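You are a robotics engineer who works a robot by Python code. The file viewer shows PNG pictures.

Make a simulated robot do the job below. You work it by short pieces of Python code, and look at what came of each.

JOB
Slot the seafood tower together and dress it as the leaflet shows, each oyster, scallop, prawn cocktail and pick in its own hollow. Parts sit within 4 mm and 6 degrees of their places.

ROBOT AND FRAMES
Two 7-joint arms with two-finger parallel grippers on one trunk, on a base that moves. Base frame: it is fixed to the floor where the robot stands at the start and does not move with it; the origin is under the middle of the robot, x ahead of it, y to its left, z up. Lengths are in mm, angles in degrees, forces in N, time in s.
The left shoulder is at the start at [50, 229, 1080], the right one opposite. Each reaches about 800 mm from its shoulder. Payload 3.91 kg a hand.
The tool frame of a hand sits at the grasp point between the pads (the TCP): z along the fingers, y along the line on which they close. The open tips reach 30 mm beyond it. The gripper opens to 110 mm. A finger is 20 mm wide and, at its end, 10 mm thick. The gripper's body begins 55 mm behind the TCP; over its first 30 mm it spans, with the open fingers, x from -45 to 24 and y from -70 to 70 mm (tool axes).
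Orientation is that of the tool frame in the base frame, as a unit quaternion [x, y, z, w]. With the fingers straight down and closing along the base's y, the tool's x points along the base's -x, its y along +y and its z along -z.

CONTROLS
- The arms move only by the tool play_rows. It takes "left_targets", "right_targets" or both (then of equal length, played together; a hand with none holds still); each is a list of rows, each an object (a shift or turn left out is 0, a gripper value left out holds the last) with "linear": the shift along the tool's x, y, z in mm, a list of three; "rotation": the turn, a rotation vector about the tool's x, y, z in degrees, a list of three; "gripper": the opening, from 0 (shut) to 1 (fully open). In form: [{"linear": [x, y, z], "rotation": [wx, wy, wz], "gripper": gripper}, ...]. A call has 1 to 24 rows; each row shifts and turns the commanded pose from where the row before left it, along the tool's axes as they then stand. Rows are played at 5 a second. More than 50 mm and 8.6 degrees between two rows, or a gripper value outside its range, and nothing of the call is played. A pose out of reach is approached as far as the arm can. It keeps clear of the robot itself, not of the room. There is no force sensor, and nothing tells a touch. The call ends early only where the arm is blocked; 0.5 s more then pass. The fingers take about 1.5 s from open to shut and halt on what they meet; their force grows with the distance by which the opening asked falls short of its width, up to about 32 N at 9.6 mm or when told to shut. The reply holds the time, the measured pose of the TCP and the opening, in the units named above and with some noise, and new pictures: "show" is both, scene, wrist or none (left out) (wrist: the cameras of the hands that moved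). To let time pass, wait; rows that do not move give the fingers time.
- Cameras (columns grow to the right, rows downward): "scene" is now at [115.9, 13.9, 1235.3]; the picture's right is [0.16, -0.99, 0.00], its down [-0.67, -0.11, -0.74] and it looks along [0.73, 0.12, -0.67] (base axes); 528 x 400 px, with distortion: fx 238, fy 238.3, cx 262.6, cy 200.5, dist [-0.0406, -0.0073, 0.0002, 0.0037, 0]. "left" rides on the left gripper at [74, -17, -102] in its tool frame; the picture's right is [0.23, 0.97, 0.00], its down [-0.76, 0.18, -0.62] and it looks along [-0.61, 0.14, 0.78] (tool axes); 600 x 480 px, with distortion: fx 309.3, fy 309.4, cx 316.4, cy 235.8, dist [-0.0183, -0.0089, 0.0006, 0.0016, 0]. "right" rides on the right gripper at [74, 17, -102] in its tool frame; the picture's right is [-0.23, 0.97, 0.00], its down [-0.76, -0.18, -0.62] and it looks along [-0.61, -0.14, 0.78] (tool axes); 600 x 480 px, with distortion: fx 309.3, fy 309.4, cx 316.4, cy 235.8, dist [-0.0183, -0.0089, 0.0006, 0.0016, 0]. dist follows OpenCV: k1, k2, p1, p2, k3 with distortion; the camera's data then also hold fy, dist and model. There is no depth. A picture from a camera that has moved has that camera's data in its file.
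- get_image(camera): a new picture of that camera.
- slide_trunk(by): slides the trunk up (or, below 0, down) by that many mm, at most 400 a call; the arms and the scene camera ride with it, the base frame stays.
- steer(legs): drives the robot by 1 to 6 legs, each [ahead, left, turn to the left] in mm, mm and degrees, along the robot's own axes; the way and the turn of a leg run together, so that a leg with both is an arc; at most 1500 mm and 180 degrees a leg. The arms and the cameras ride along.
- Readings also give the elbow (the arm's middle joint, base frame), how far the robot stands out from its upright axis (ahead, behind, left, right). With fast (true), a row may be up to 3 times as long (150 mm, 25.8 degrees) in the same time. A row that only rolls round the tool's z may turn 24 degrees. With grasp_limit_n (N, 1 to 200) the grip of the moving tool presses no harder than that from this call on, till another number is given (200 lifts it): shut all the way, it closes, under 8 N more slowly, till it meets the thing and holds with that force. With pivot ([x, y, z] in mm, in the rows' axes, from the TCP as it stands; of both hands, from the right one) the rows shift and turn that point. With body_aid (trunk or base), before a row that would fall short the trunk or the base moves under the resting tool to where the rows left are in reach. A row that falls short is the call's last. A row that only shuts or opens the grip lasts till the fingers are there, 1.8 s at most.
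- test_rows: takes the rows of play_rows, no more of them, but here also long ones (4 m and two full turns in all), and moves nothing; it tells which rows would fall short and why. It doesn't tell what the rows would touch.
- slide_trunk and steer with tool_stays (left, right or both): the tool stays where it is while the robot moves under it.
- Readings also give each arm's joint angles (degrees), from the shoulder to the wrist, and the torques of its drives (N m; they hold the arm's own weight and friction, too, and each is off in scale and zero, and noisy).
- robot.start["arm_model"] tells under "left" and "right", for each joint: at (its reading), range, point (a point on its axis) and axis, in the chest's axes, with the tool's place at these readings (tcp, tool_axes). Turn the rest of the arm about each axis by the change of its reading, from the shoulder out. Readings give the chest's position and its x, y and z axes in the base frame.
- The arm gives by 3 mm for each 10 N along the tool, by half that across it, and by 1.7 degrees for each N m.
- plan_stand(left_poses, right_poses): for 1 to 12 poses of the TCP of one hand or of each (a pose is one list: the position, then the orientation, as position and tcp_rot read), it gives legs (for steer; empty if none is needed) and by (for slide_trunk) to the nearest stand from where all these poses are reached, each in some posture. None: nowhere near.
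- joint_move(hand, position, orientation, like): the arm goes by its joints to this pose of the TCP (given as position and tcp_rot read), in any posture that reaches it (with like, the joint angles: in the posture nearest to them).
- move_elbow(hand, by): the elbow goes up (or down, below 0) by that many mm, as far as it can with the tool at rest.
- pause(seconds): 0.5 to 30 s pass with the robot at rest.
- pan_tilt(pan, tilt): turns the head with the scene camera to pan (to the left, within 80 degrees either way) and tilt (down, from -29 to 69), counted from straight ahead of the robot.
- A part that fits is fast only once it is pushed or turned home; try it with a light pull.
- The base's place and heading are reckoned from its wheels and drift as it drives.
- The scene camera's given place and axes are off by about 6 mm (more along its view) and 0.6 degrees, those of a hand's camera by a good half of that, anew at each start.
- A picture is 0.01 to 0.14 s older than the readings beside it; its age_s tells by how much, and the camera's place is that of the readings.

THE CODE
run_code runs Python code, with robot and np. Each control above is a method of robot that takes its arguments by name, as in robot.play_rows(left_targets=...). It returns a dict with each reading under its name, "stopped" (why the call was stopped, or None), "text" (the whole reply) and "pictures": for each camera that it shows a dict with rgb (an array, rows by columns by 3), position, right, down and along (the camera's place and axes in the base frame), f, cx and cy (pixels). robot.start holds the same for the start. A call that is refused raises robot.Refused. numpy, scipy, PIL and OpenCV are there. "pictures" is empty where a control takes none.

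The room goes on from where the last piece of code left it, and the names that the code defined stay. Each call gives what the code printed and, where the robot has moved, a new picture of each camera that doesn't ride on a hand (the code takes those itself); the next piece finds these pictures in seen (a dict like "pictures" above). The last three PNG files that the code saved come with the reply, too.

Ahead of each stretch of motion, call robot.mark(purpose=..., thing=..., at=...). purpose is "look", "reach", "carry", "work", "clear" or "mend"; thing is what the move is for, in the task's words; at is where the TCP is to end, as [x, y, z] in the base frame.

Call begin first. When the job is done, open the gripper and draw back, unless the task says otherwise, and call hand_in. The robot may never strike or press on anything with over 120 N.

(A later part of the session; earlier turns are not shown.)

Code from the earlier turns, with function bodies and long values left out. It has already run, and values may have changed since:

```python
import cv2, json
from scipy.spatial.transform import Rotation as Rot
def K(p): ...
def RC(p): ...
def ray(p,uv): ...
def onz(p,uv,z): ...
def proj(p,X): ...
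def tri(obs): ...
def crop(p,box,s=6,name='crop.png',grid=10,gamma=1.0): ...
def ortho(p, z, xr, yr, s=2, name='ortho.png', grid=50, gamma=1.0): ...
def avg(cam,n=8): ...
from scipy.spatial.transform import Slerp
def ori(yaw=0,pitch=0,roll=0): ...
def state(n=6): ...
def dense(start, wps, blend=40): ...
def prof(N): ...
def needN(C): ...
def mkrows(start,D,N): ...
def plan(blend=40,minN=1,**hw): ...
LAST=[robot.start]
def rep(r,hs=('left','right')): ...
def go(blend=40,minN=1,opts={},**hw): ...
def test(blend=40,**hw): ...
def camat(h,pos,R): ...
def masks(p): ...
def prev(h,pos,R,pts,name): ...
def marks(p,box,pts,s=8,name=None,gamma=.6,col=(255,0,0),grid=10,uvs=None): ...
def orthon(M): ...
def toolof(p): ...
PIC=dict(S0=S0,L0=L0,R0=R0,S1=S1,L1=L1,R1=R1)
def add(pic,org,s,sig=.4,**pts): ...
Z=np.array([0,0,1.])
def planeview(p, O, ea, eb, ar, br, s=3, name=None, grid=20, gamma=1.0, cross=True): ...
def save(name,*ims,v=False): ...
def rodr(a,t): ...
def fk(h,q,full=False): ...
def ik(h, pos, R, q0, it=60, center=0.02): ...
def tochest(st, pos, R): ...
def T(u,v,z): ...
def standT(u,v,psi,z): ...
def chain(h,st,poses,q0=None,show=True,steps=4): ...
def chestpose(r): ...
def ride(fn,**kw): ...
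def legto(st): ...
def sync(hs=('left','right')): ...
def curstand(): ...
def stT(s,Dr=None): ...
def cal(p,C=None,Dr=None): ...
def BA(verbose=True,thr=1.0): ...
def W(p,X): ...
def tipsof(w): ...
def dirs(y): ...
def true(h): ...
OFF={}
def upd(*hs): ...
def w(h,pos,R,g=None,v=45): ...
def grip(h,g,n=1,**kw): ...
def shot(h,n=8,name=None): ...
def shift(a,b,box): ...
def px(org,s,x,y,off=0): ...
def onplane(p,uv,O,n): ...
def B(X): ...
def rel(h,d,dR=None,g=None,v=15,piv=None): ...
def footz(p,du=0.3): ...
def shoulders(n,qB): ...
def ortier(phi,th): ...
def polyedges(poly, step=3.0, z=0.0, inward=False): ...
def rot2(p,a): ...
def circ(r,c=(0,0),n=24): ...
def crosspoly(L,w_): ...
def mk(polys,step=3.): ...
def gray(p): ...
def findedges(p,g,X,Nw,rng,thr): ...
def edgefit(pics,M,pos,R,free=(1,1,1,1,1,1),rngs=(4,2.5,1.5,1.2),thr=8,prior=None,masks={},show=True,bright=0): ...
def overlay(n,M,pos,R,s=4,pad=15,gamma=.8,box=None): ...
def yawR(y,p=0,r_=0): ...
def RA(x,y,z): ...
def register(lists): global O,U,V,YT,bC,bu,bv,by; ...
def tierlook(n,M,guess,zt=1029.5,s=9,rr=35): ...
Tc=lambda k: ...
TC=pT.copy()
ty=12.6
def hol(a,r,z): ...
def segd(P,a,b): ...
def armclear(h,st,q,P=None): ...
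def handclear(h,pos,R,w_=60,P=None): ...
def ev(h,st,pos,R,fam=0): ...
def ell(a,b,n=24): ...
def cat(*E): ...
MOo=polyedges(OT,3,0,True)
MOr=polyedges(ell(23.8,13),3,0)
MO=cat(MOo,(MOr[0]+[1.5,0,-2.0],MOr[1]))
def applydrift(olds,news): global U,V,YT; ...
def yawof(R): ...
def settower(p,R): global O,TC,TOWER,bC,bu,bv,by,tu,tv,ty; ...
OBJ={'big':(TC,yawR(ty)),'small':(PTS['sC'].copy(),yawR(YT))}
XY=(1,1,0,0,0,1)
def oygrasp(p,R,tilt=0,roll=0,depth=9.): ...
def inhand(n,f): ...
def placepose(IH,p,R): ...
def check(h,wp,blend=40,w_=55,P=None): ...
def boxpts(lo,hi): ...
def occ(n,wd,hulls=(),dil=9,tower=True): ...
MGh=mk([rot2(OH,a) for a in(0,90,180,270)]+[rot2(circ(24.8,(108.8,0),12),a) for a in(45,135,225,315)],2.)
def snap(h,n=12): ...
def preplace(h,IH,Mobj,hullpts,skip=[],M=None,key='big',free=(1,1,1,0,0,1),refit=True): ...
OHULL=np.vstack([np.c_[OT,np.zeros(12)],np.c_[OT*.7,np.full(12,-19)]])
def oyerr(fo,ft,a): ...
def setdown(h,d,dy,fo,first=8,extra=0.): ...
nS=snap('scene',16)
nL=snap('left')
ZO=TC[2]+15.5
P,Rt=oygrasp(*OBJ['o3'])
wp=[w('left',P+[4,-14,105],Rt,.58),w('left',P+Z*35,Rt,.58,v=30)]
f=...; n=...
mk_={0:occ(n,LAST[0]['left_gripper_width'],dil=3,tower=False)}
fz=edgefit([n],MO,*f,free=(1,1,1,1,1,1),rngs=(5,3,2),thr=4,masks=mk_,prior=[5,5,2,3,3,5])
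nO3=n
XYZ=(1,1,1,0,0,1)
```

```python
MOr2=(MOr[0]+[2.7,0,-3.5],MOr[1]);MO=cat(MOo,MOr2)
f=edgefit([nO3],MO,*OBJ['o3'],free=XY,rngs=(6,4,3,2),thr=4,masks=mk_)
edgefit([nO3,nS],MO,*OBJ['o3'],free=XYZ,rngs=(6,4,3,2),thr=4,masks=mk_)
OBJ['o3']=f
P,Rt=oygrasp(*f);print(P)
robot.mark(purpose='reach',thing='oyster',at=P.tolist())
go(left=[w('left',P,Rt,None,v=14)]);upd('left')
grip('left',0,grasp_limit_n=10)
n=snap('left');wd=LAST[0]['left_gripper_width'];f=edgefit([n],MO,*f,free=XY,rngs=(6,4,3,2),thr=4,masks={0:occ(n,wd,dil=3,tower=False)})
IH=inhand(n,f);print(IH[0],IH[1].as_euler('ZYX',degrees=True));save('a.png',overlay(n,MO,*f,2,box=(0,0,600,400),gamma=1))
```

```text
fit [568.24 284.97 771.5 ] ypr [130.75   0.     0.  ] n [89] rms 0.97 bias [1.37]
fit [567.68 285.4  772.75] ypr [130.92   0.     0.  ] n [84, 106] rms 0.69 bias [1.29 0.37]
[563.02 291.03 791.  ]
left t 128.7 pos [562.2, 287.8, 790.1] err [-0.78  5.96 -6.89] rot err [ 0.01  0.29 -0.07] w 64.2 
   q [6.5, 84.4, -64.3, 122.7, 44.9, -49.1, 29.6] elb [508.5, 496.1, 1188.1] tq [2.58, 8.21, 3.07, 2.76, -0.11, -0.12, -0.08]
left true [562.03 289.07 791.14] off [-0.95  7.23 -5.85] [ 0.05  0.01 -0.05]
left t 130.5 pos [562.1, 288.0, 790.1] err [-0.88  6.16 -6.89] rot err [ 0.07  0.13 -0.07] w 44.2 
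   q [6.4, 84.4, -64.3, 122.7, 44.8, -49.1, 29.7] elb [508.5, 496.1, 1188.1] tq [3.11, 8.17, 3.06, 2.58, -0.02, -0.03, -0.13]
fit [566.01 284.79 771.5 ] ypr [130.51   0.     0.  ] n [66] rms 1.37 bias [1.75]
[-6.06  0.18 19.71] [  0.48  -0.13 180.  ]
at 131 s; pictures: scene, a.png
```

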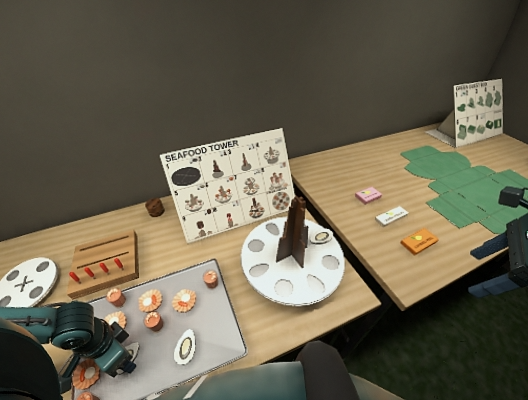

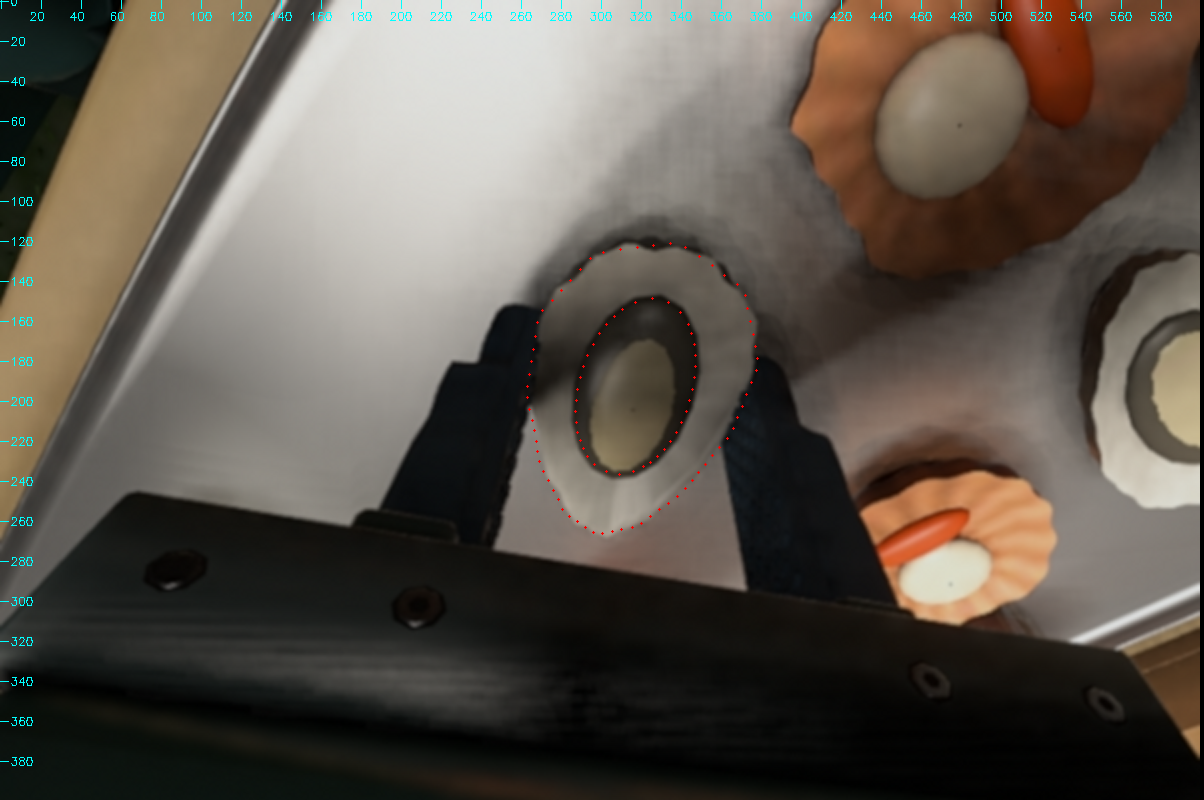

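```python
def oyerr(fo,ft,a):
    tgt=ft[0]+ft[1].apply([*rot2((106.55,0),a),15.0]);d=tgt-fo[0];dy=(yawof(ft[1])+a-yawof(fo[1])+180)%360-180;print('to go',d,'yaw',round(dy,2));return d,dy
def lerpR(R0,R1,s): return Slerp([0,1],Rot.concatenate([R0,R1]))(s)
a=90;Pp,Rp=placepose(IH,hol(a,106.55,ZO),yawR(ty+a));print(Pp)
t0,R0_=true('left')
OFF['left']=(np.array([0,4.,-4.]),OFF['left'][1])
wp=[rel('left',[0,0,70],v=35),w('left',[600,190,890],lerpR(R0_,Rp,.3)),w('left',Pp+[-3,15,50],Rp),w('left',Pp+Z*16,Rp,v=22)]
robot.mark(purpose='carry',thing='oyster',at=Pp.tolist())
if check('left',wp,w_=45):
    go(left=wp);upd('left')
    n,fo,ft=preplace('left',IH,MO,OHULL);d,dy=oyerr(fo,ft,a)
```

```text
[682.48 -63.14 853.5 ]
hand [377. 377. 352. 313. 272. 232. 191. 152. 115.  78.  49.  39.  32.] 
arm [392. 399. 379. 339. 298. 257. 216. 176. 138. 101.  72.  58.  51.] 
margin 9.0 err 0.0 q [ 50.  23. -65.  89.  53. -94.   4.]
13 every row is in reach
left t 133.6 pos [680.6, -63.6, 867.9] err [-1.88  3.54 -5.6 ] rot err [0.15 0.09 0.07] w 44.2 
   q [48.0, 23.5, -63.9, 89.3, 52.1, -94.8, 3.6] elb [613.2, 229.6, 1047.3] tq [12.81, -0.35, 5.41, 3.7, -0.11, 0.05, -0.07]
left true [682.09 -61.57 869.25] off [-0.39  5.56 -4.25] [-0.07  0.2   0.15]
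fit [683.69 -67.49 849.53] ypr [103.29   0.07   0.21] n [60] rms 1.37 bias [1.78]
slip [-0.09  0.04 -0.  ] 0.0
fit [ 708.37 -175.87  816.86] ypr [13.6  0.   0. ] n [63] rms 0.34 bias [1.01]
to go [ -0.38  -4.82 -17.67] yaw 0.31
at 134 s; pictures: scene, a.png
```

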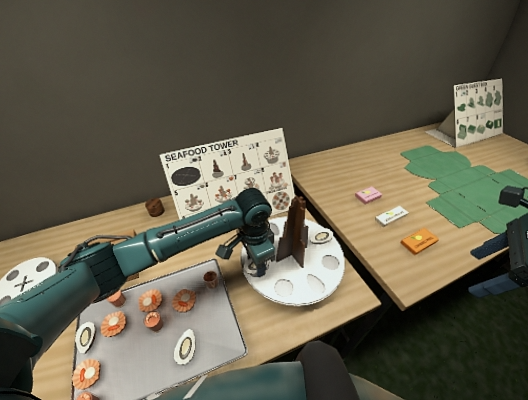

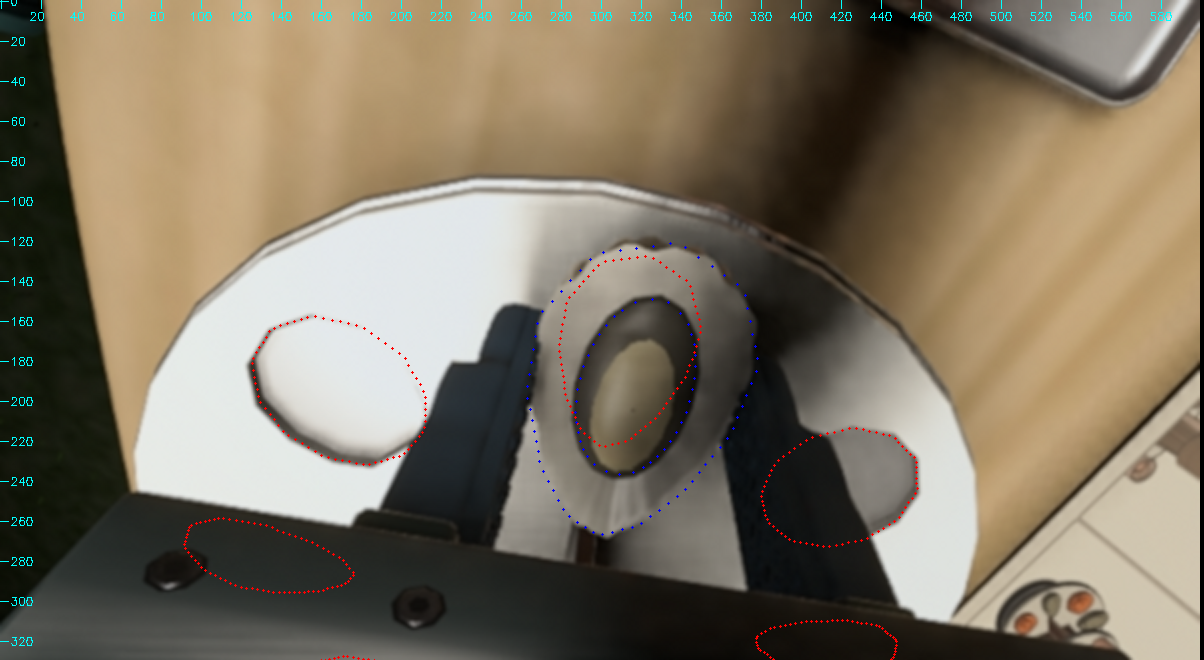

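```python
d=np.array([-0.3,-4.4,-17.0])
tq0=LAST[0]['left_joint torques']
setdown('left',d,dy,fo);upd('left')
n,fo,ft=preplace('left',IH,MO,OHULL);d,dy=oyerr(fo,ft,a)
```

```text
left t 134.7 pos [681.4, -66.7, 851.5] err [-0.75  4.85 -5.  ] rot err [ 0.15  0.09 -0.07] w 44.2 
   q [47.1, 22.4, -64.7, 86.8, 50.8, -92.7, 2.9] elb [607.8, 224.0, 1040.6] tq [13.18, -0.46, 5.17, 3.48, -0.07, 0.01, -0.16]
left true [682.64 -66.42 852.93] off [ 0.49  5.13 -3.57] [-0.02  0.15 -0.2 ]
fit [684.27 -72.3  833.21] ypr [103.36   0.04   0.14] n [64] rms 1.33 bias [1.79]
slip [-0.08  0.06 -0.  ] 0.2
fit [ 708.55 -176.2   817.14] ypr [13.56  0.    0.  ] n [78] rms 0.51 bias [0.56]
to go [-0.71 -0.32 -1.07] yaw 0.2
at 135 s; pictures: scene, a.png
```

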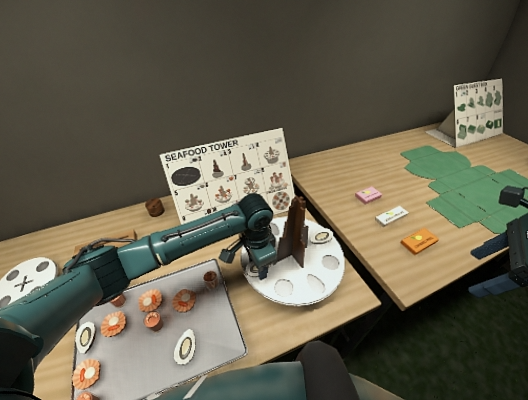

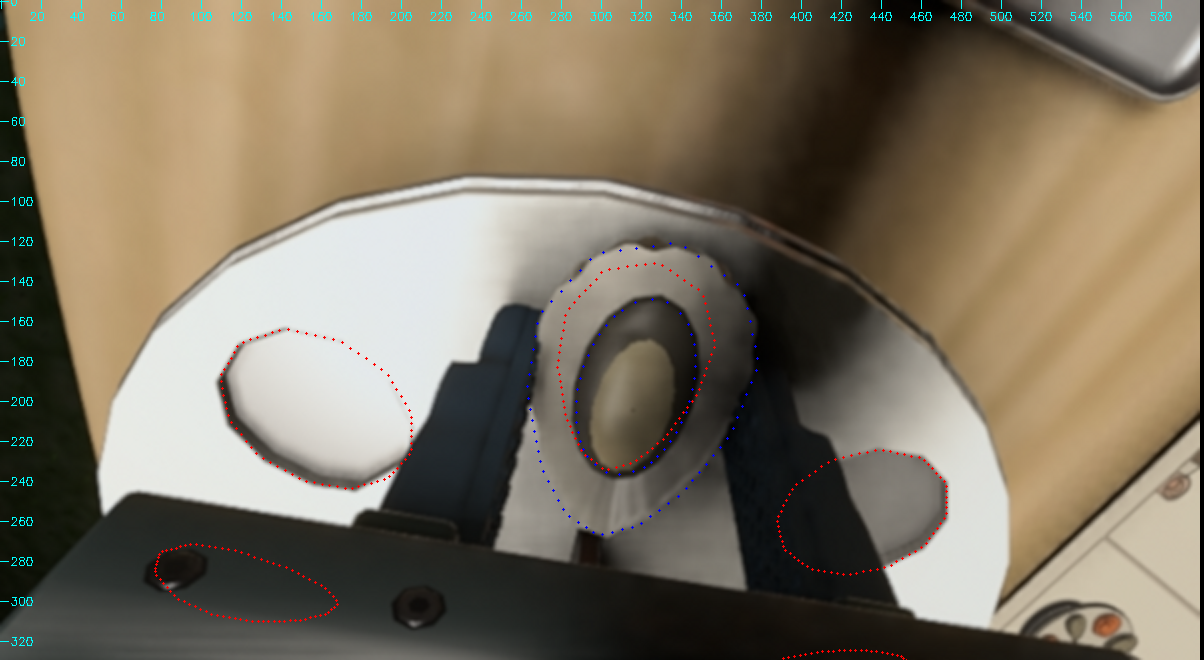

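```python
robot.mark(purpose='clear',thing='oyster',at=true('left')[0].tolist())
grip('left',.56)
n=snap('left');wd=LAST[0]['left_gripper_width'];f=edgefit([n],MO,*fo,free=XY,rngs=(6,4,3,2),thr=4,masks={0:occ(n,wd,dil=3,tower=False)});print(f[0]-fo[0])
ft2=edgefit([n],MGh,*ft,free=XY,rngs=(5,3,2,1.5),thr=5,masks={0:occ(n,wd,[f[0]+f[1].apply(OHULL)])});oyerr(f,ft2,a)
save('a.png',overlay(n,MO,*f,2,box=(0,0,600,400),gamma=1))
OBJ['o3']=f
```

```text
left t 135.5 pos [681.5, -66.6, 851.5] err [-0.65  4.95 -5.  ] rot err [ 0.15  0.09 -0.07] w 61.4 
   q [47.1, 22.4, -64.7, 86.8, 50.8, -92.6, 2.9] elb [607.8, 224.0, 1040.6] tq [13.15, -1.05, 4.94, 3.35, 0.0, -0.05, -0.13]
fit [684.27 -72.08 833.21] ypr [103.62   0.04   0.14] n [68] rms 1.2 bias [1.66]
[-0.    0.22  0.  ]
fit [ 708.98 -176.74  817.14] ypr [13.47  0.    0.  ] n [47] rms 0.3 bias [1.04]
to go [-0.12 -1.05 -1.07] yaw -0.15
at 136 s; pictures: scene, a.png
```

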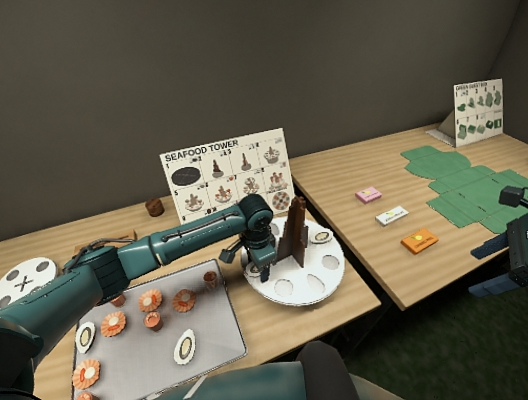

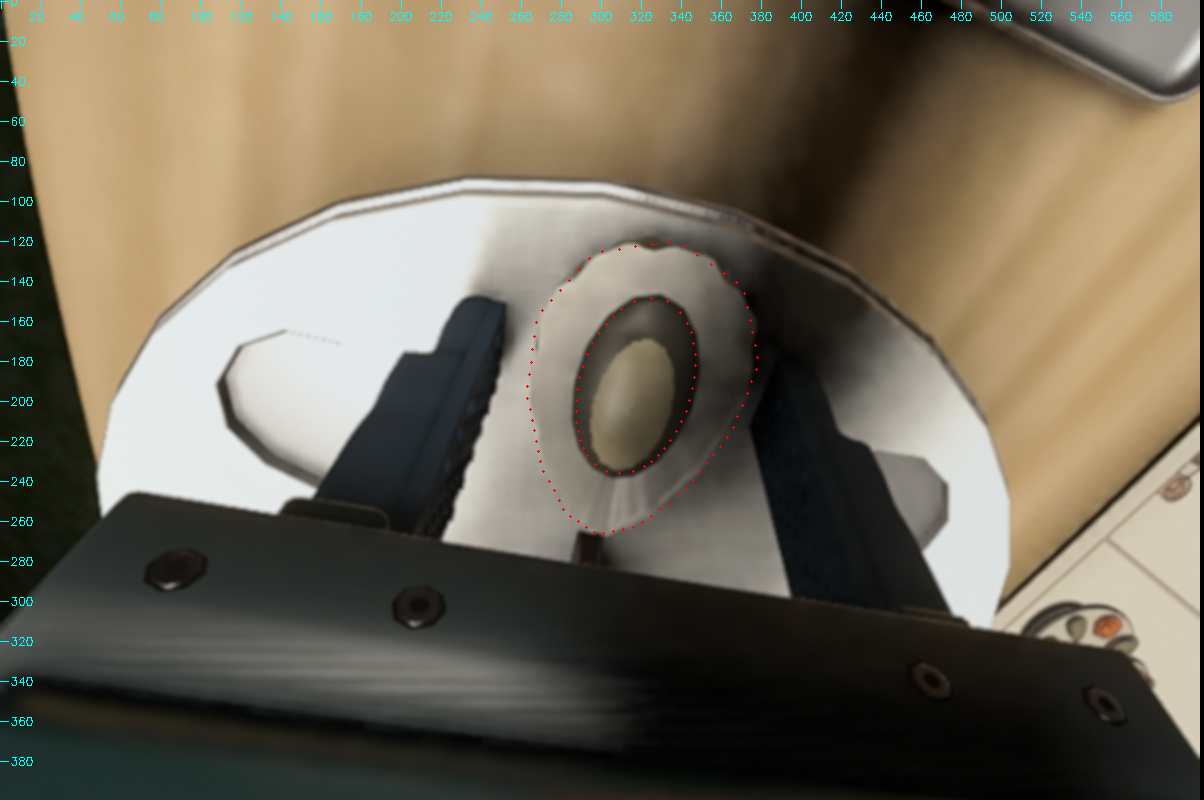

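```python
settower(np.array([708.6,-175.6,817.8]),yawR(13.5));ZO=TC[2]+15.3
def approach(h,k,P,Rt,g,mid,M=None,above=35,thing='oyster',lift=40):
    robot.mark(purpose='reach',thing=thing,at=P.tolist())
    t0,R0_=true(h);N=len(mid)
    wp=[rel(h,[0,0,lift],v=30)]+[w(h,m[0],lerpR(R0_,Rt,m[1]) if np.isscalar(m[1]) else m[1],g) for m in mid]+[w(h,P+Z*above,Rt,g,v=30)]
    if not check(h,wp,w_=g*110): print('NOT MOVED');return None
    go(**{h:wp});upd(h);n=snap(h)
    if M is not None:
        f=edgefit([n],M,*OBJ[k],free=XY,rngs=(10,7,4,3,2),thr=4,masks={0:occ(n,LAST[0][h+'_gripper_width'],dil=3,tower=False)})
        print('moved',f[0]-OBJ[k][0]);save('a.png',overlay(n,M,*f,2,box=(0,0,600,400),gamma=1));return n,f
    save('a.png',cv2.resize(PIC[n]['rgb'],None,fx=2,fy=2,interpolation=cv2.INTER_CUBIC)[:800]);return n,None
OBJ['o2']=edgefit([nL],MO,*OBJ['o2'],free=XY,rngs=(6,4,3,2),thr=4)
P,Rt=oygrasp(*OBJ['o2'])
OFF['left']=(np.array([0,6.5,-5.5]),OFF['left'][1])
res=approach('left','o2',P,Rt,.58,[([640,10,895],.35),(P+[5,-12,80],1.)],MO)
```

```text
fit [557.25 143.6  771.5 ] ypr [160.8   0.    0. ] n [66] rms 0.46 bias [0.71]
hand [ 30.  46.  74.  99. 123. 147. 174. 201. 230. 246. 251. 254.] 
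arm [ 49.  68.  94. 120. 145. 170. 196. 222. 249. 267. 271. 271.] 
margin 10.0 err 0.0 q [ 15.  59. -58. 130.  42. -84.  69.]
12 every row is in reach
left t 138.3 pos [549.7, 146.2, 825.3] err [ 0.01  6.47 -6.2 ] rot err [-0.28 -0.04  0.12] w 63.0 
   q [8.7, 58.8, -52.0, 129.8, 39.8, -83.4, 65.8] elb [509.0, 444.2, 1064.9] tq [4.46, 4.36, 3.47, 4.21, 0.02, -0.09, -0.16]
left true [550.19 146.06 827.38] off [ 0.5   6.33 -4.12] [-0.24 -0.2  -0.  ]
fit [558.67 141.67 771.5 ] ypr [161.   0.   0.] n [90] rms 1.2 bias [1.48]
moved [ 1.42 -1.93  0.  ]
at 138 s; pictures: scene, a.png
```

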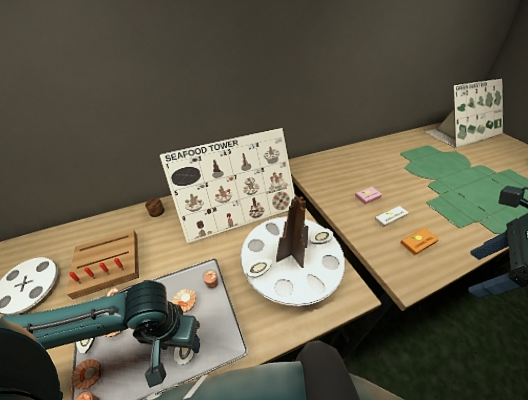

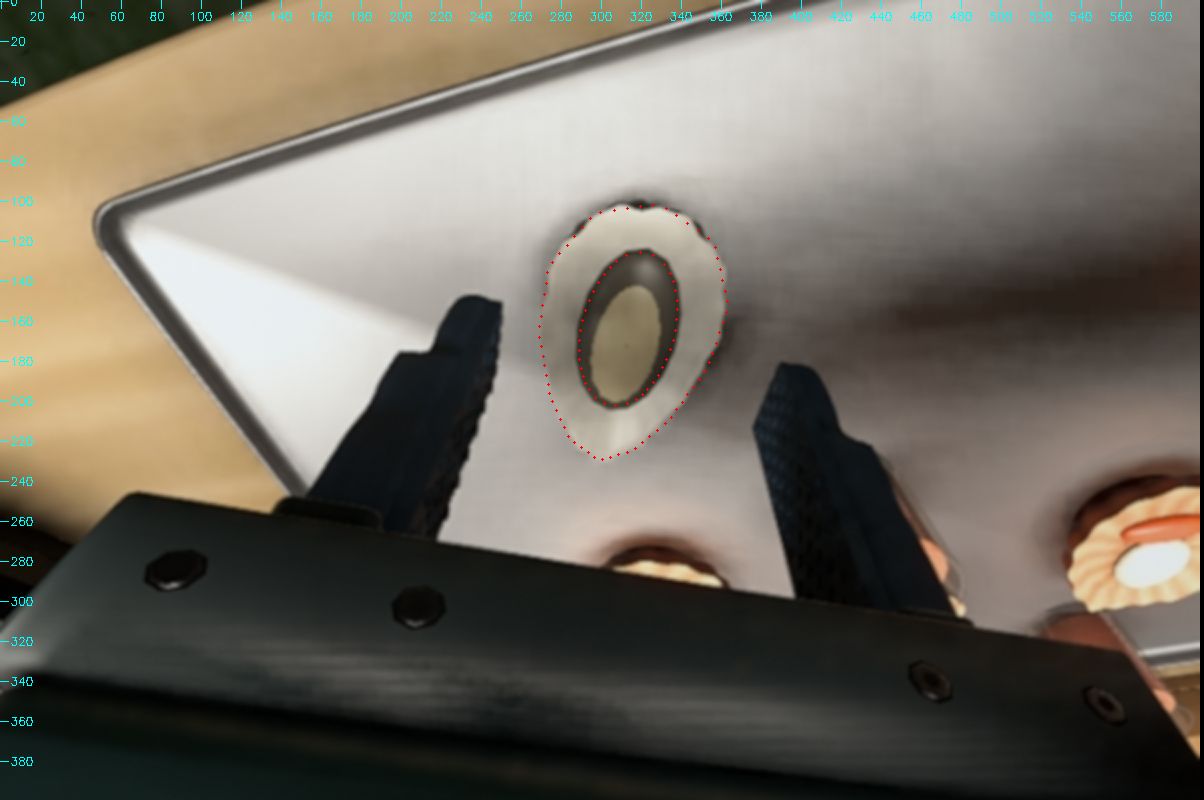

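```python
def pick(h,k,f,P,Rt,M,thing='oyster',lim=10):
    OBJ[k]=f;robot.mark(purpose='reach',thing=thing,at=P.tolist())
    go(**{h:[w(h,P,Rt,None,v=14)]});upd(h);grip(h,0,grasp_limit_n=lim)
    n=snap(h);wd=LAST[0][h+'_gripper_width'];f=edgefit([n],M,*f,free=XY,rngs=(6,4,3,2),thr=4,masks={0:occ(n,wd,dil=3,tower=False)})
    IH=inhand(n,f);print('IH',IH[0],IH[1].as_euler('ZYX',degrees=True));save('a.png',overlay(n,M,*f,2,box=(0,0,600,330),gamma=1));return IH
f=res[1];P,Rt=oygrasp(*f);IH=pick('left','o2',f,P,Rt,MO)
a=180;Pp,Rp=placepose(IH,hol(a,106.55,ZO),yawR(ty+a));print(Pp)
t0,R0_=true('left');OFF['left']=(np.array([0,5.,-4.]),OFF['left'][1])
wp=[rel('left',[0,-5,50],v=35),w('left',[560,20,885],lerpR(R0_,Rp,.4)),w('left',Pp+[-10,15,45],Rp),w('left',Pp+Z*16,Rp,v=22)]
print(check('left',wp,w_=45))
```

```text
left t 139.6 pos [550.3, 143.1, 790.1] err [-0.3   5.15 -5.02] rot err [ 0.01 -0.12 -0.  ] w 63.0 
   q [7.8, 55.2, -54.1, 123.5, 36.6, -80.3, 64.0] elb [504.9, 433.8, 1049.9] tq [4.5, 4.45, 3.55, 4.24, -0.01, -0.1, -0.14]
left true [551.5  144.12 791.38] off [ 0.9   6.17 -3.74] [-0.06 -0.2   0.04]
left t 141.4 pos [550.4, 143.0, 790.0] err [-0.2   5.05 -5.12] rot err [ 0.01 -0.12 -0.  ] w 44.5 
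   q [7.8, 55.2, -54.1, 123.5, 36.6, -80.3, 64.0] elb [504.9, 433.8, 1049.9] tq [4.68, 4.22, 3.67, 4.08, 0.02, -0.04, -0.14]
fit [558.93 141.82 771.5 ] ypr [159.91   0.     0.  ] n [50] rms 1.43 bias [1.77]
IH [-7.65  0.25 19.78] [   1.13   -0.05 -179.83]
[ 597.68 -202.7   852.89]
hand [248. 241. 207. 175. 145. 119.  92.  69.  51.  49.  42.  35.] 
arm [262. 260. 226. 192. 159. 127.  99.  75.  59.  51.  41.  37.] 
margin 4.0 err 0.0 q [  46.   -5.  -60.   71.   37. -100.   98.]
12 every row is in reach
True
at 141 s; pictures: scene, a.png
```

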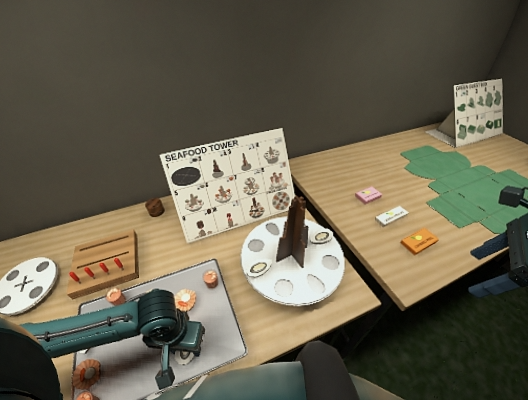

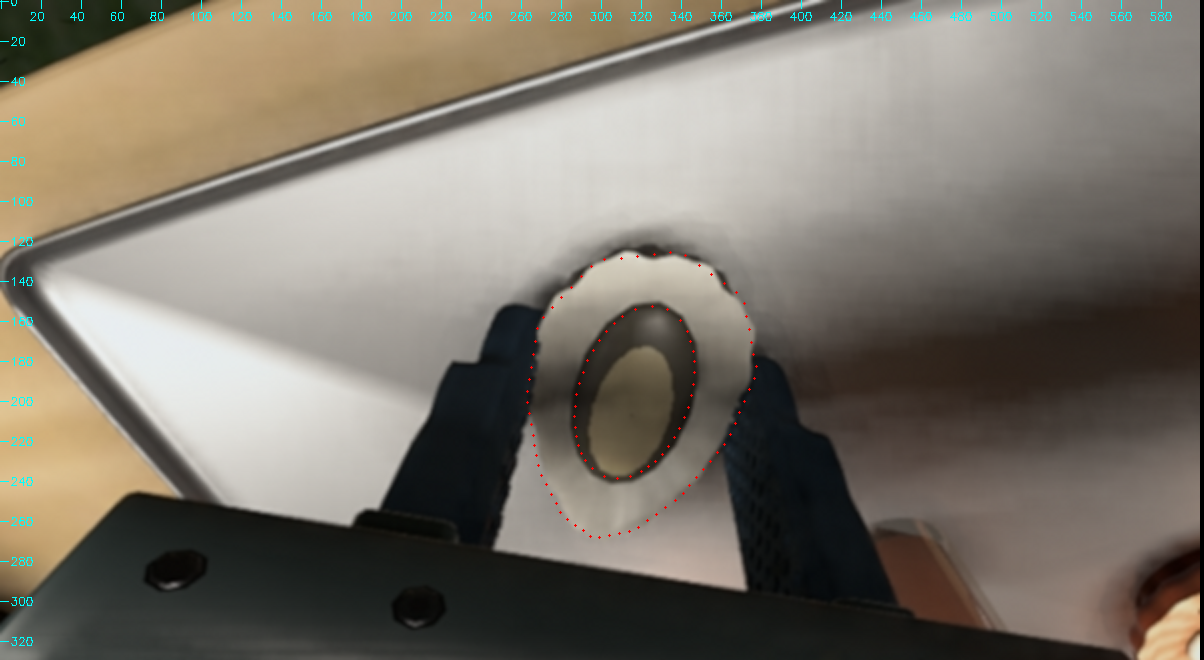

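```python
robot.mark(purpose='carry',thing='oyster',at=Pp.tolist())
go(left=wp);upd('left')
n,fo,ft=preplace('left',IH,MO,OHULL);d,dy=oyerr(fo,ft,a)
```

```text
left t 144.3 pos [594.2, -201.9, 867.3] err [-3.48  5.8  -5.59] rot err [-0.12 -0.05 -0.11] w 44.4 
   q [50.8, -1.6, -69.3, 72.5, 46.5, -95.1, 103.7] elb [577.1, 98.8, 1044.8] tq [13.14, -3.71, 4.92, 3.93, -0.07, 0.04, -0.19]
left true [ 595.75 -200.9   869.55] off [-1.93  6.8  -3.34] [-0.03 -0.07 -0.28]
fit [ 603.03 -198.65  849.75] ypr [-166.52   -0.12   -0.06] n [40] rms 1.78 bias [1.74]
slip [-0.01  0.05  0.  ] 0.3
fit [ 709.93 -173.46  818.79] ypr [13.68  0.    0.  ] n [84] rms 0.54 bias [0.11]
to go [  3.37   0.01 -15.96] yaw 0.19
at 144 s; pictures: scene, a.png
```

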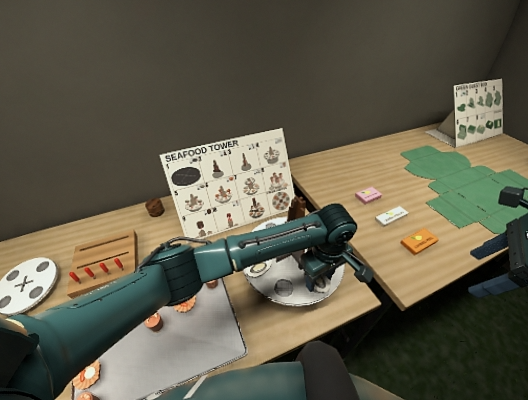

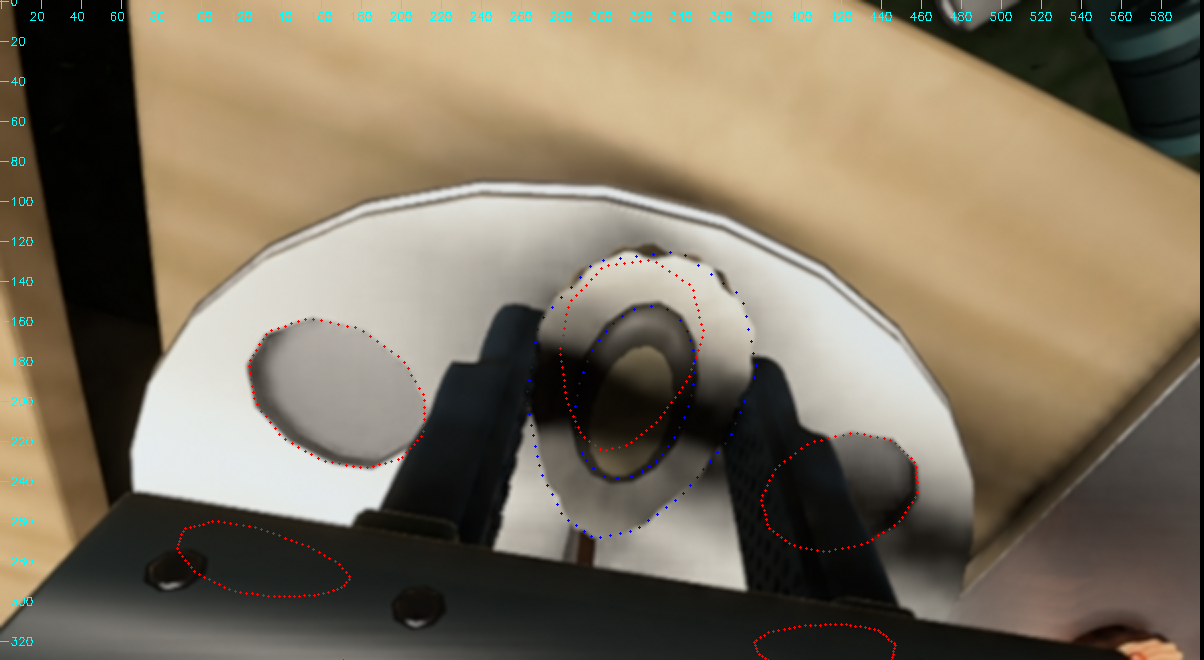

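```python
def release(h,g,M,HULL,fo,ft,errf,a,thing):
    robot.mark(purpose='clear',thing=thing,at=true(h)[0].tolist());grip(h,g)
    n=snap(h);wd=LAST[0][h+'_gripper_width'];f=edgefit([n],M,*fo,free=XY,rngs=(6,4,3,2),thr=4,masks={0:occ(n,wd,dil=3,tower=False)});print('shift on release',f[0]-fo[0])
    errf(f,ft,a);save('b.png',overlay(n,M,*f,2,box=(0,0,600,330),gamma=1));return f
setdown('left',d+[0.3,0,-0.3],dy,fo);upd('left')
n,fo,ft=preplace('left',IH,MO,OHULL);d,dy=oyerr(fo,ft,a)
if np.linalg.norm(d[:2])<1.5 and abs(d[2])<2: OBJ['o2']=release('left',.56,MO,OHULL,fo,ft,oyerr,a,'oyster')
```

```text
left t 145.4 pos [601.9, -201.2, 850.9] err [ 0.54  6.52 -5.73] rot err [-0.24 -0.06  0.03] w 44.4 
   q [50.0, -1.9, -69.5, 69.5, 45.6, -92.6, 102.3] elb [571.7, 96.8, 1041.5] tq [13.79, -4.43, 4.54, 3.74, -0.3, 0.11, -0.15]
left true [ 601.96 -201.6   853.16] off [ 0.6   6.12 -3.47] [-0.21 -0.   -0.03]
fit [ 609.17 -199.3   833.34] ypr [-165.73   -0.23    0.1 ] n [45] rms 1.57 bias [1.78]
slip [-0.01  0.12  0.  ] 0.6
fit [ 711.03 -173.83  818.79] ypr [13.68  0.    0.  ] n [88] rms 0.57 bias [0.08]
to go [-1.66  0.26  0.45] yaw -0.59
at 145 s; pictures: scene, a.png
```

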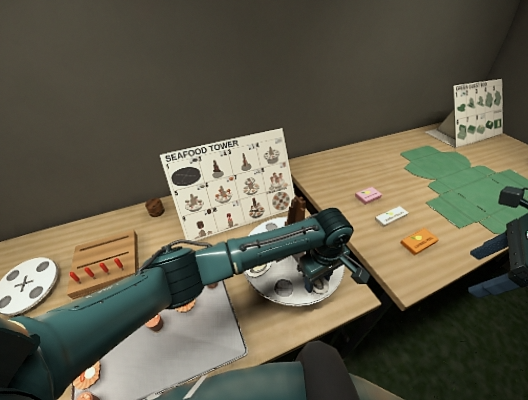

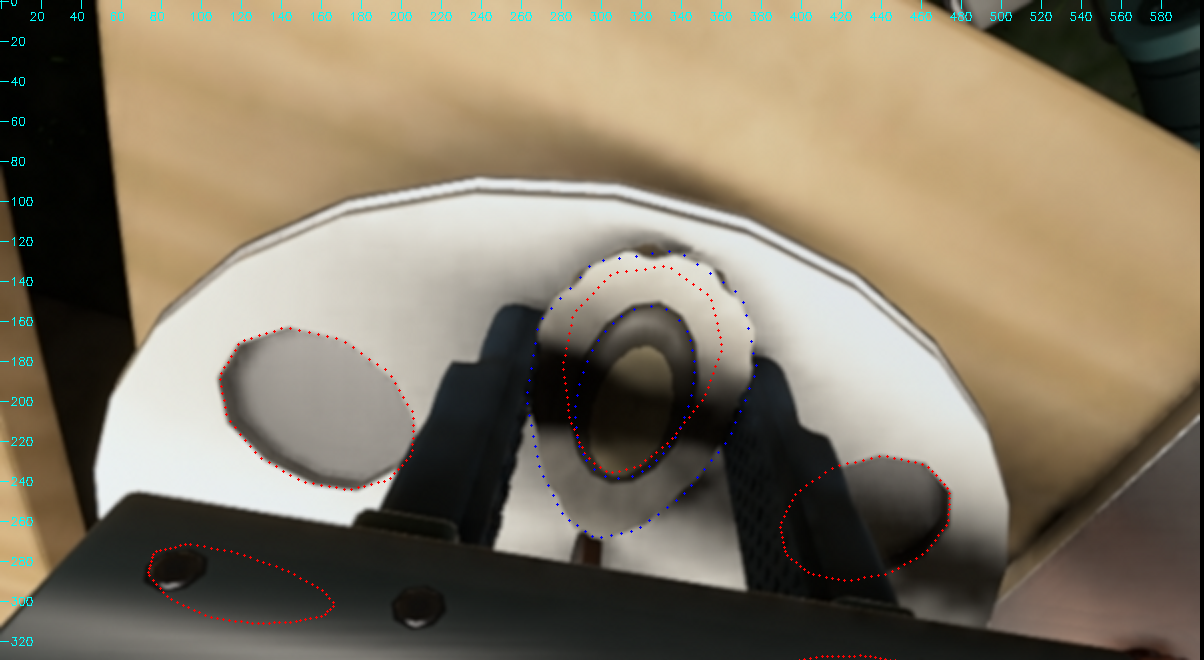

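```python
OBJ['o2']=release('left',.56,MO,OHULL,fo,ft,oyerr,a,'oyster')
# plan the rest at several trunk heights
def scgrasp(p,yaw,depth=9.,tilt=0,roll=0):
    Rt=ori(yaw,tilt,roll);return np.array(p)-Rt.apply([0,0,28.5-depth]),Rt
print({k:OBJ[k][0].round() for k in OBJ})
for zt in (1200,1180,1160):
    st=curstand();st=(st[0],st[1],st[2],zt);print('trunk',zt)
    P,Rt=oygrasp(*OBJ['o4']);ih=(Rt.inv().apply(OBJ['o4'][0]-P),Rt.inv()*OBJ['o4'][1]);Pp,Rp=placepose(ih,hol(0,106.55,ZO),yawR(ty))
    t0,R0_=true('left')
    ps=[('up',t0+Z*40,R0_),('mid',np.array([610,60,895]),ori(-70)),('o4up',P+Z*70,Rt),('o4',P,Rt),('o4up',P+Z*90,Rt),('mid',np.array([790,60,895]),Rp),('pre',Pp+Z*40,Rp),('pl',Pp,Rp)]
    o=chain('left',st,ps,steps=8);print([round(armclear('left',st,q)) for q,e,m in o])
```

```text
left t 146.0 pos [601.6, -201.9, 851.3] err [ 0.24  5.82 -5.33] rot err [-0.12 -0.05  0.15] w 61.1 
   q [50.0, -2.0, -69.5, 69.3, 45.7, -92.6, 102.2] elb [571.7, 96.8, 1041.5] tq [13.63, -4.62, 4.31, 4.17, 0.01, -0.01, -0.12]
fit [ 606.86 -199.14  833.34] ypr [-165.15   -0.23    0.1 ] n [60] rms 1.12 bias [1.57]
shift on release [-2.31  0.16  0.  ]
to go [0.65 0.1  0.45] yaw -1.16
{'big': array([ 709., -176.,  818.]), 'small': array([841., 624., 772.]), 'o1': array([638.,  74., 772.]), 'o2': array([ 607., -199.,  833.]), 'o3': array([684., -72., 833.]), 'o4': array([637., 393., 772.]), 's1': array([674., 141., 769.]), 's2': array([697., 232., 769.]), 's3': array([655., 324., 769.]), 's4': array([552., 372., 769.]), 'c1': array([704.,  61., 800.]), 'c2': array([627., 214., 800.]), 'c3': array([718., 318., 800.]), 'c4': array([487., 347., 800.])}
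trunk 1200
up         err   0.0 margin   25 q [ 74.   2. -91.  77.  75. -85. 115.] elbow(chest) [348. 222. -86.]
mid        err   0.0 margin   19 q [ 73.  52. -95. 125.  71. -81.  30.] elbow(chest) [248. 461. -62.]
o4up       err   0.0 margin   28 q [  38.  105.  -80.  116.   83.  -48. -135.] elbow(chest) [ 14. 533.  52.]
o4         err   0.0 margin   36 q [  17.   96.  -69.  108.   78.  -39. -131.] elbow(chest) [ 52. 539.  17.]
o4up       err   0.0 margin   26 q [  18.  110.  -63.  118.   90.  -43. -136.] elbow(chest) [ 30. 526.  90.]
mid        err   0.0 margin   30 q [  67.   45.  -78.   87.   74.  -85. -101.] elbow(chest) [266. 435. -85.]
pre        err   0.0 margin   23 q [  76.   -0.  -82.   29.   77.  -82. -112.] elbow(chest) [352. 207. -70.]
pl         err   0.0 margin   15 q [  73.   -6.  -77.   17.   70.  -78. -119.] elbow(chest) [343. 175. -87.]
[44, 185, 481, 469, 486, 178, 48, 30]
trunk 1180
up         err   0.0 margin   26 q [ 77.   3. -92.  78.  78. -85. 116.] elbow(chest) [353. 224. -69.]
mid        err   0.0 margin   17 q [ 77.  52. -96. 127.  74. -82.  30.] elbow(chest) [249. 462. -48.]
o4up       err   0.0 margin   26 q [  42.  108.  -80.  118.   85.  -52. -137.] elbow(chest) [  1. 530.  58.]
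o4         err   0.0 margin   34 q [  20.   99.  -70.  110.   79.  -40. -132.] elbow(chest) [ 46. 538.  32.]
o4up       err   0.0 margin   25 q [  24.  112.  -65.  119.   91.  -47. -138.] elbow(chest) [ 16. 522.  96.]
mid        err   0.0 margin   29 q [  71.   46.  -79.   88.   77.  -86. -100.] elbow(chest) [268. 438. -71.]
pre        err   0.0 margin   24 q [  78.    1.  -84.   33.   79.  -84. -111.] elbow(chest) [355. 215. -60.]
pl         err   0.0 margin   20 q [  74.   -3.  -79.   25.   73.  -80. -115.] elbow(chest) [348. 195. -81.]
[44, 185, 481, 468, 486, 178, 48, 29]
trunk 1160
up         err   0.0 margin   26 q [ 81.   3. -92.  80.  82. -85. 116.] elbow(chest) [356. 225. -51.]
mid        err   0.0 margin   16 q [ 81.  53. -96. 128.  78. -83.  31.] elbow(chest) [251. 464. -34.]
o4up       err   0.0 margin   25 q [  47.  110.  -81.  119.   87.  -56. -138.] elbow(chest) [-11. 527.  62.]
o4         err   0.0 margin   31 q [  24.  102.  -71.  113.   81.  -42. -133.] elbow(chest) [ 37. 536.  45.]
o4up       err   0.0 margin   24 q [  31.  114.  -67.  120.   93.  -51. -139.] elbow(chest) [  0. 519.  98.]
mid        err   0.0 margin   28 q [  75.   47.  -81.   89.   80.  -87. -100.] elbow(chest) [270. 441. -57.]
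pre        err   0.0 margin   25 q [  81.    2.  -85.   35.   81.  -85. -109.] elbow(chest) [357. 222. -49.]
pl         err   0.0 margin   23 q [  76.   -0.  -81.   29.   75.  -82. -112.] elbow(chest) [351. 207. -72.]
[44, 184, 480, 468, 486, 178, 48, 28]
at 146 s; pictures: scene, b.png
```

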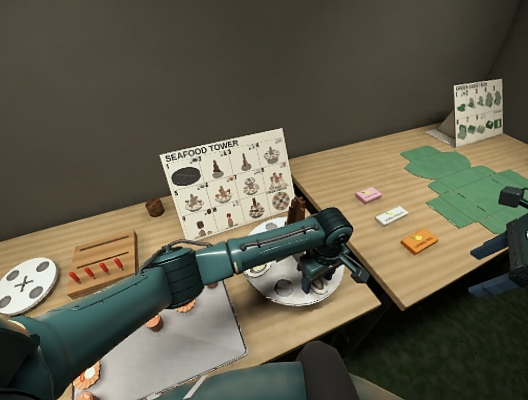

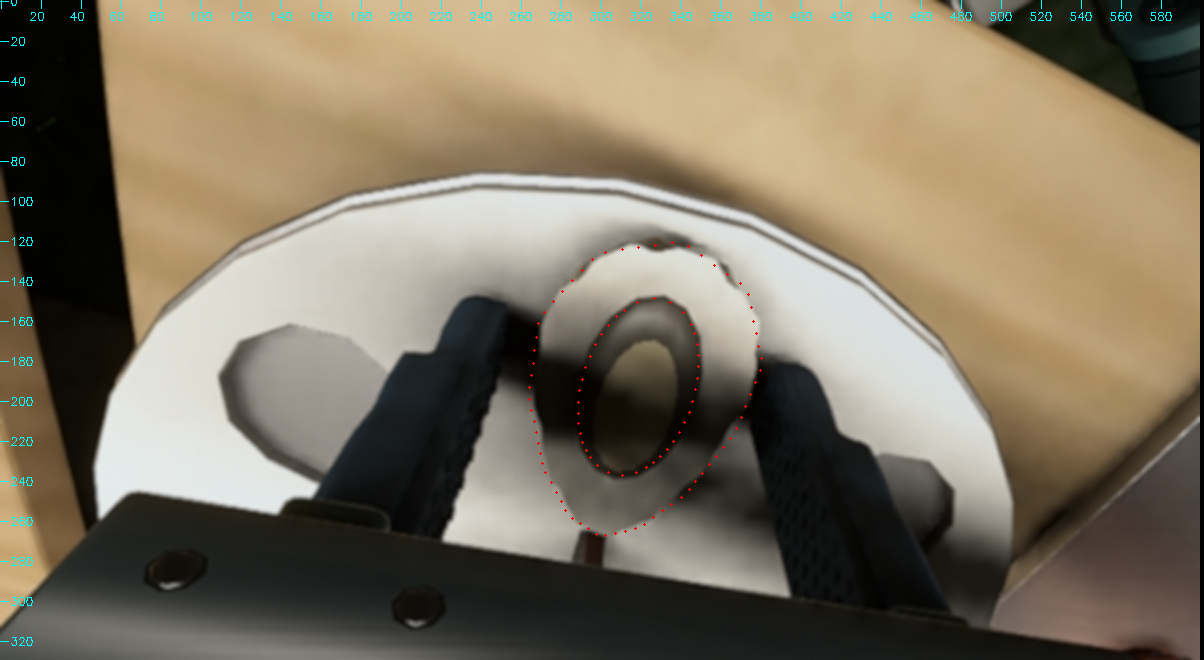

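```python
P,Rt=oygrasp(*OBJ['o4']);ax=OBJ['o4'][1].apply([1,0,0])
robot.mark(purpose='reach',thing='oyster',at=P.tolist())
OFF['left']=(np.array([0,6.,-5.]),OFF['left'][1])
wp=[rel('left',[-3,0,40],v=30),w('left',[585,-90,905],ori(-15),.48),w('left',[600,120,900],ori(-85),.48),w('left',P-ax*18+Z*100,Rt,.48)]
if check('left',wp,w_=62):
    go(left=wp)
    ride(robot.slide_trunk,by=-65);upd('left')
    n=snap('left');wd=LAST[0]['left_gripper_width'];mk_={0:occ(n,wd,dil=3,tower=False)}
    f=edgefit([n],MO,*OBJ['o4'],free=XY,rngs=(10,7,4,3,2),thr=4,masks=mk_);print(f[0]-OBJ['o4'][0])
    save('a.png',overlay(n,MO,*f,2,box=(0,0,600,400),gamma=1))
```

```text
hand [ 34.  43.  44.  51.  67.  85.  97. 112. 127. 141. 158. 175. 192. 209. 228. 248. 269. 290. 309. 328. 348. 370. 392. 415. 441. 461. 469.] 
arm [ 36.  48.  51.  61.  77.  91. 104. 118. 133. 150. 168. 187. 207. 228. 249. 273. 295. 318. 341. 362. 382. 403. 422. 442. 463. 479. 486.] 
margin 12.0 err 0.0 q [  48.  107.  -89.  120.   79.  -50. -132.]
27 every row is in reach
left t 152.4 pos [627.4, 391.4, 891.4] err [ 0.72  5.73 -4.6 ] rot err [-0.21  0.11 -0.07] w 52.3 
   q [41.2, 107.1, -85.1, 119.0, 80.0, -46.9, -132.8] elb [448.8, 518.1, 1289.7] tq [1.44, 7.48, 4.59, 0.2, 0.01, 0.05, -0.17]
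left t 153.7 pos [626.1, 391.2, 826.9] err [ 0.72  5.73 -4.6 ] rot err [-0.09  0.01  0.05] w 52.3 
   q [42.5, 106.5, -86.7, 118.6, 79.2, -46.8, -132.6] elb [451.2, 521.3, 1226.8] tq [1.47, 6.81, 4.16, 0.06, -0.12, 0.04, -0.11]
right t 153.7 pos [450.4, -434.4, 964.0] err [-0.34 -3.31  5.27] rot err [ 0.1  -0.9  -0.34] w 82.1 
   q [102.9, 81.9, -109.5, 114.7, -80.6, 67.7, -35.6] elb [105.1, -496.0, 1179.2] tq [6.22, -1.79, 7.87, 0.95, 0.18, -0.31, 0.12]
[225.2, 35.6, -24.4] [225.5, 35.6, 1174.2] [-391.0, 112.0]
left true [627.22 392.19 827.36] off [ 1.85  6.71 -4.14] [-0.15  0.15 -0.09]
fit [634.87 391.79 771.5 ] ypr [6.61 0.   0.  ] n [68] rms 1.02 bias [1.47]
[-1.75 -0.92  0.  ]
at 154 s; pictures: scene, a.png
```

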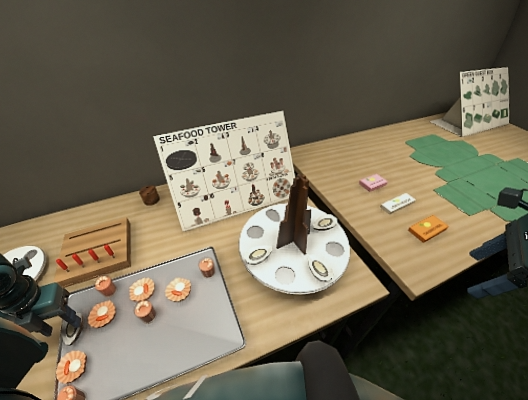

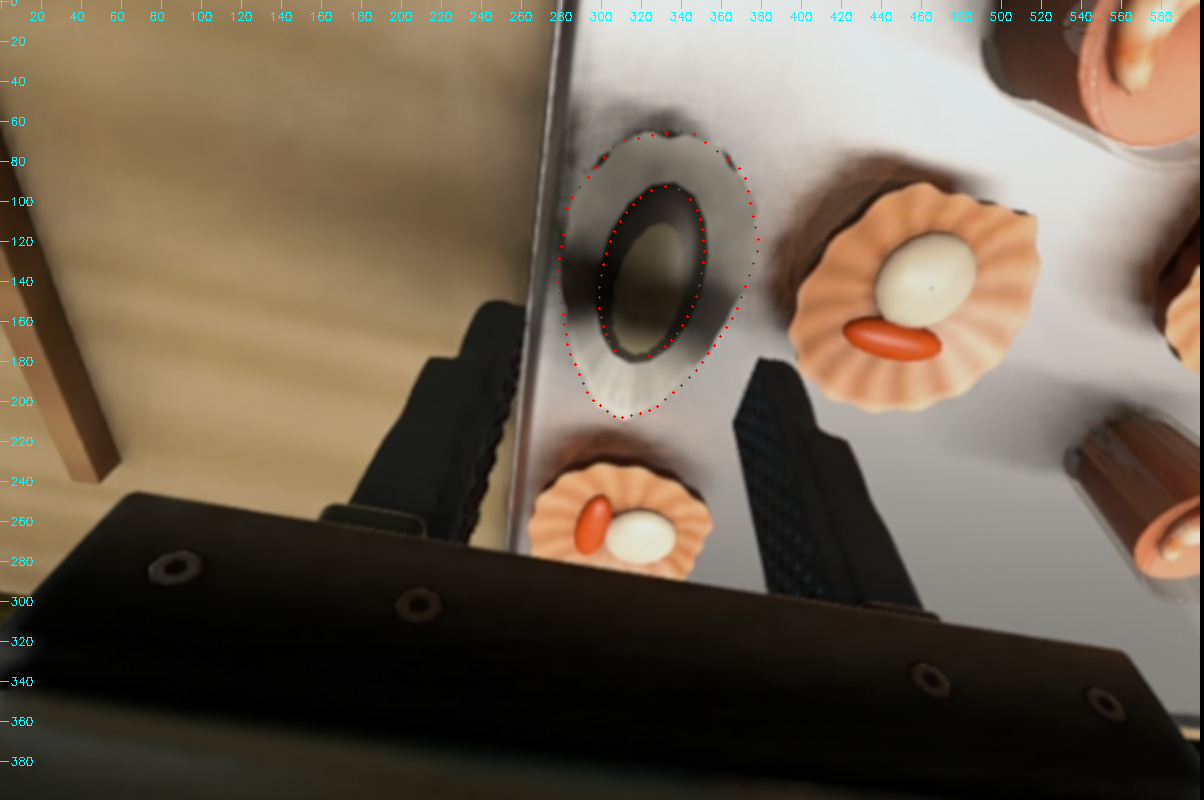

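```python
nO4=n;fO4=f
ax=f[1].apply([1,0,0]);ay=f[1].apply([0,1,0])
im1=planeview(cal(n),np.r_[f[0][:2],770.],ax,-ay,(-60,70),(-50,115),s=6,grid=10)
P,Rt=oygrasp(*f)
save('a.png',im1)
```

```text
at 154 s; pictures: a.png
```

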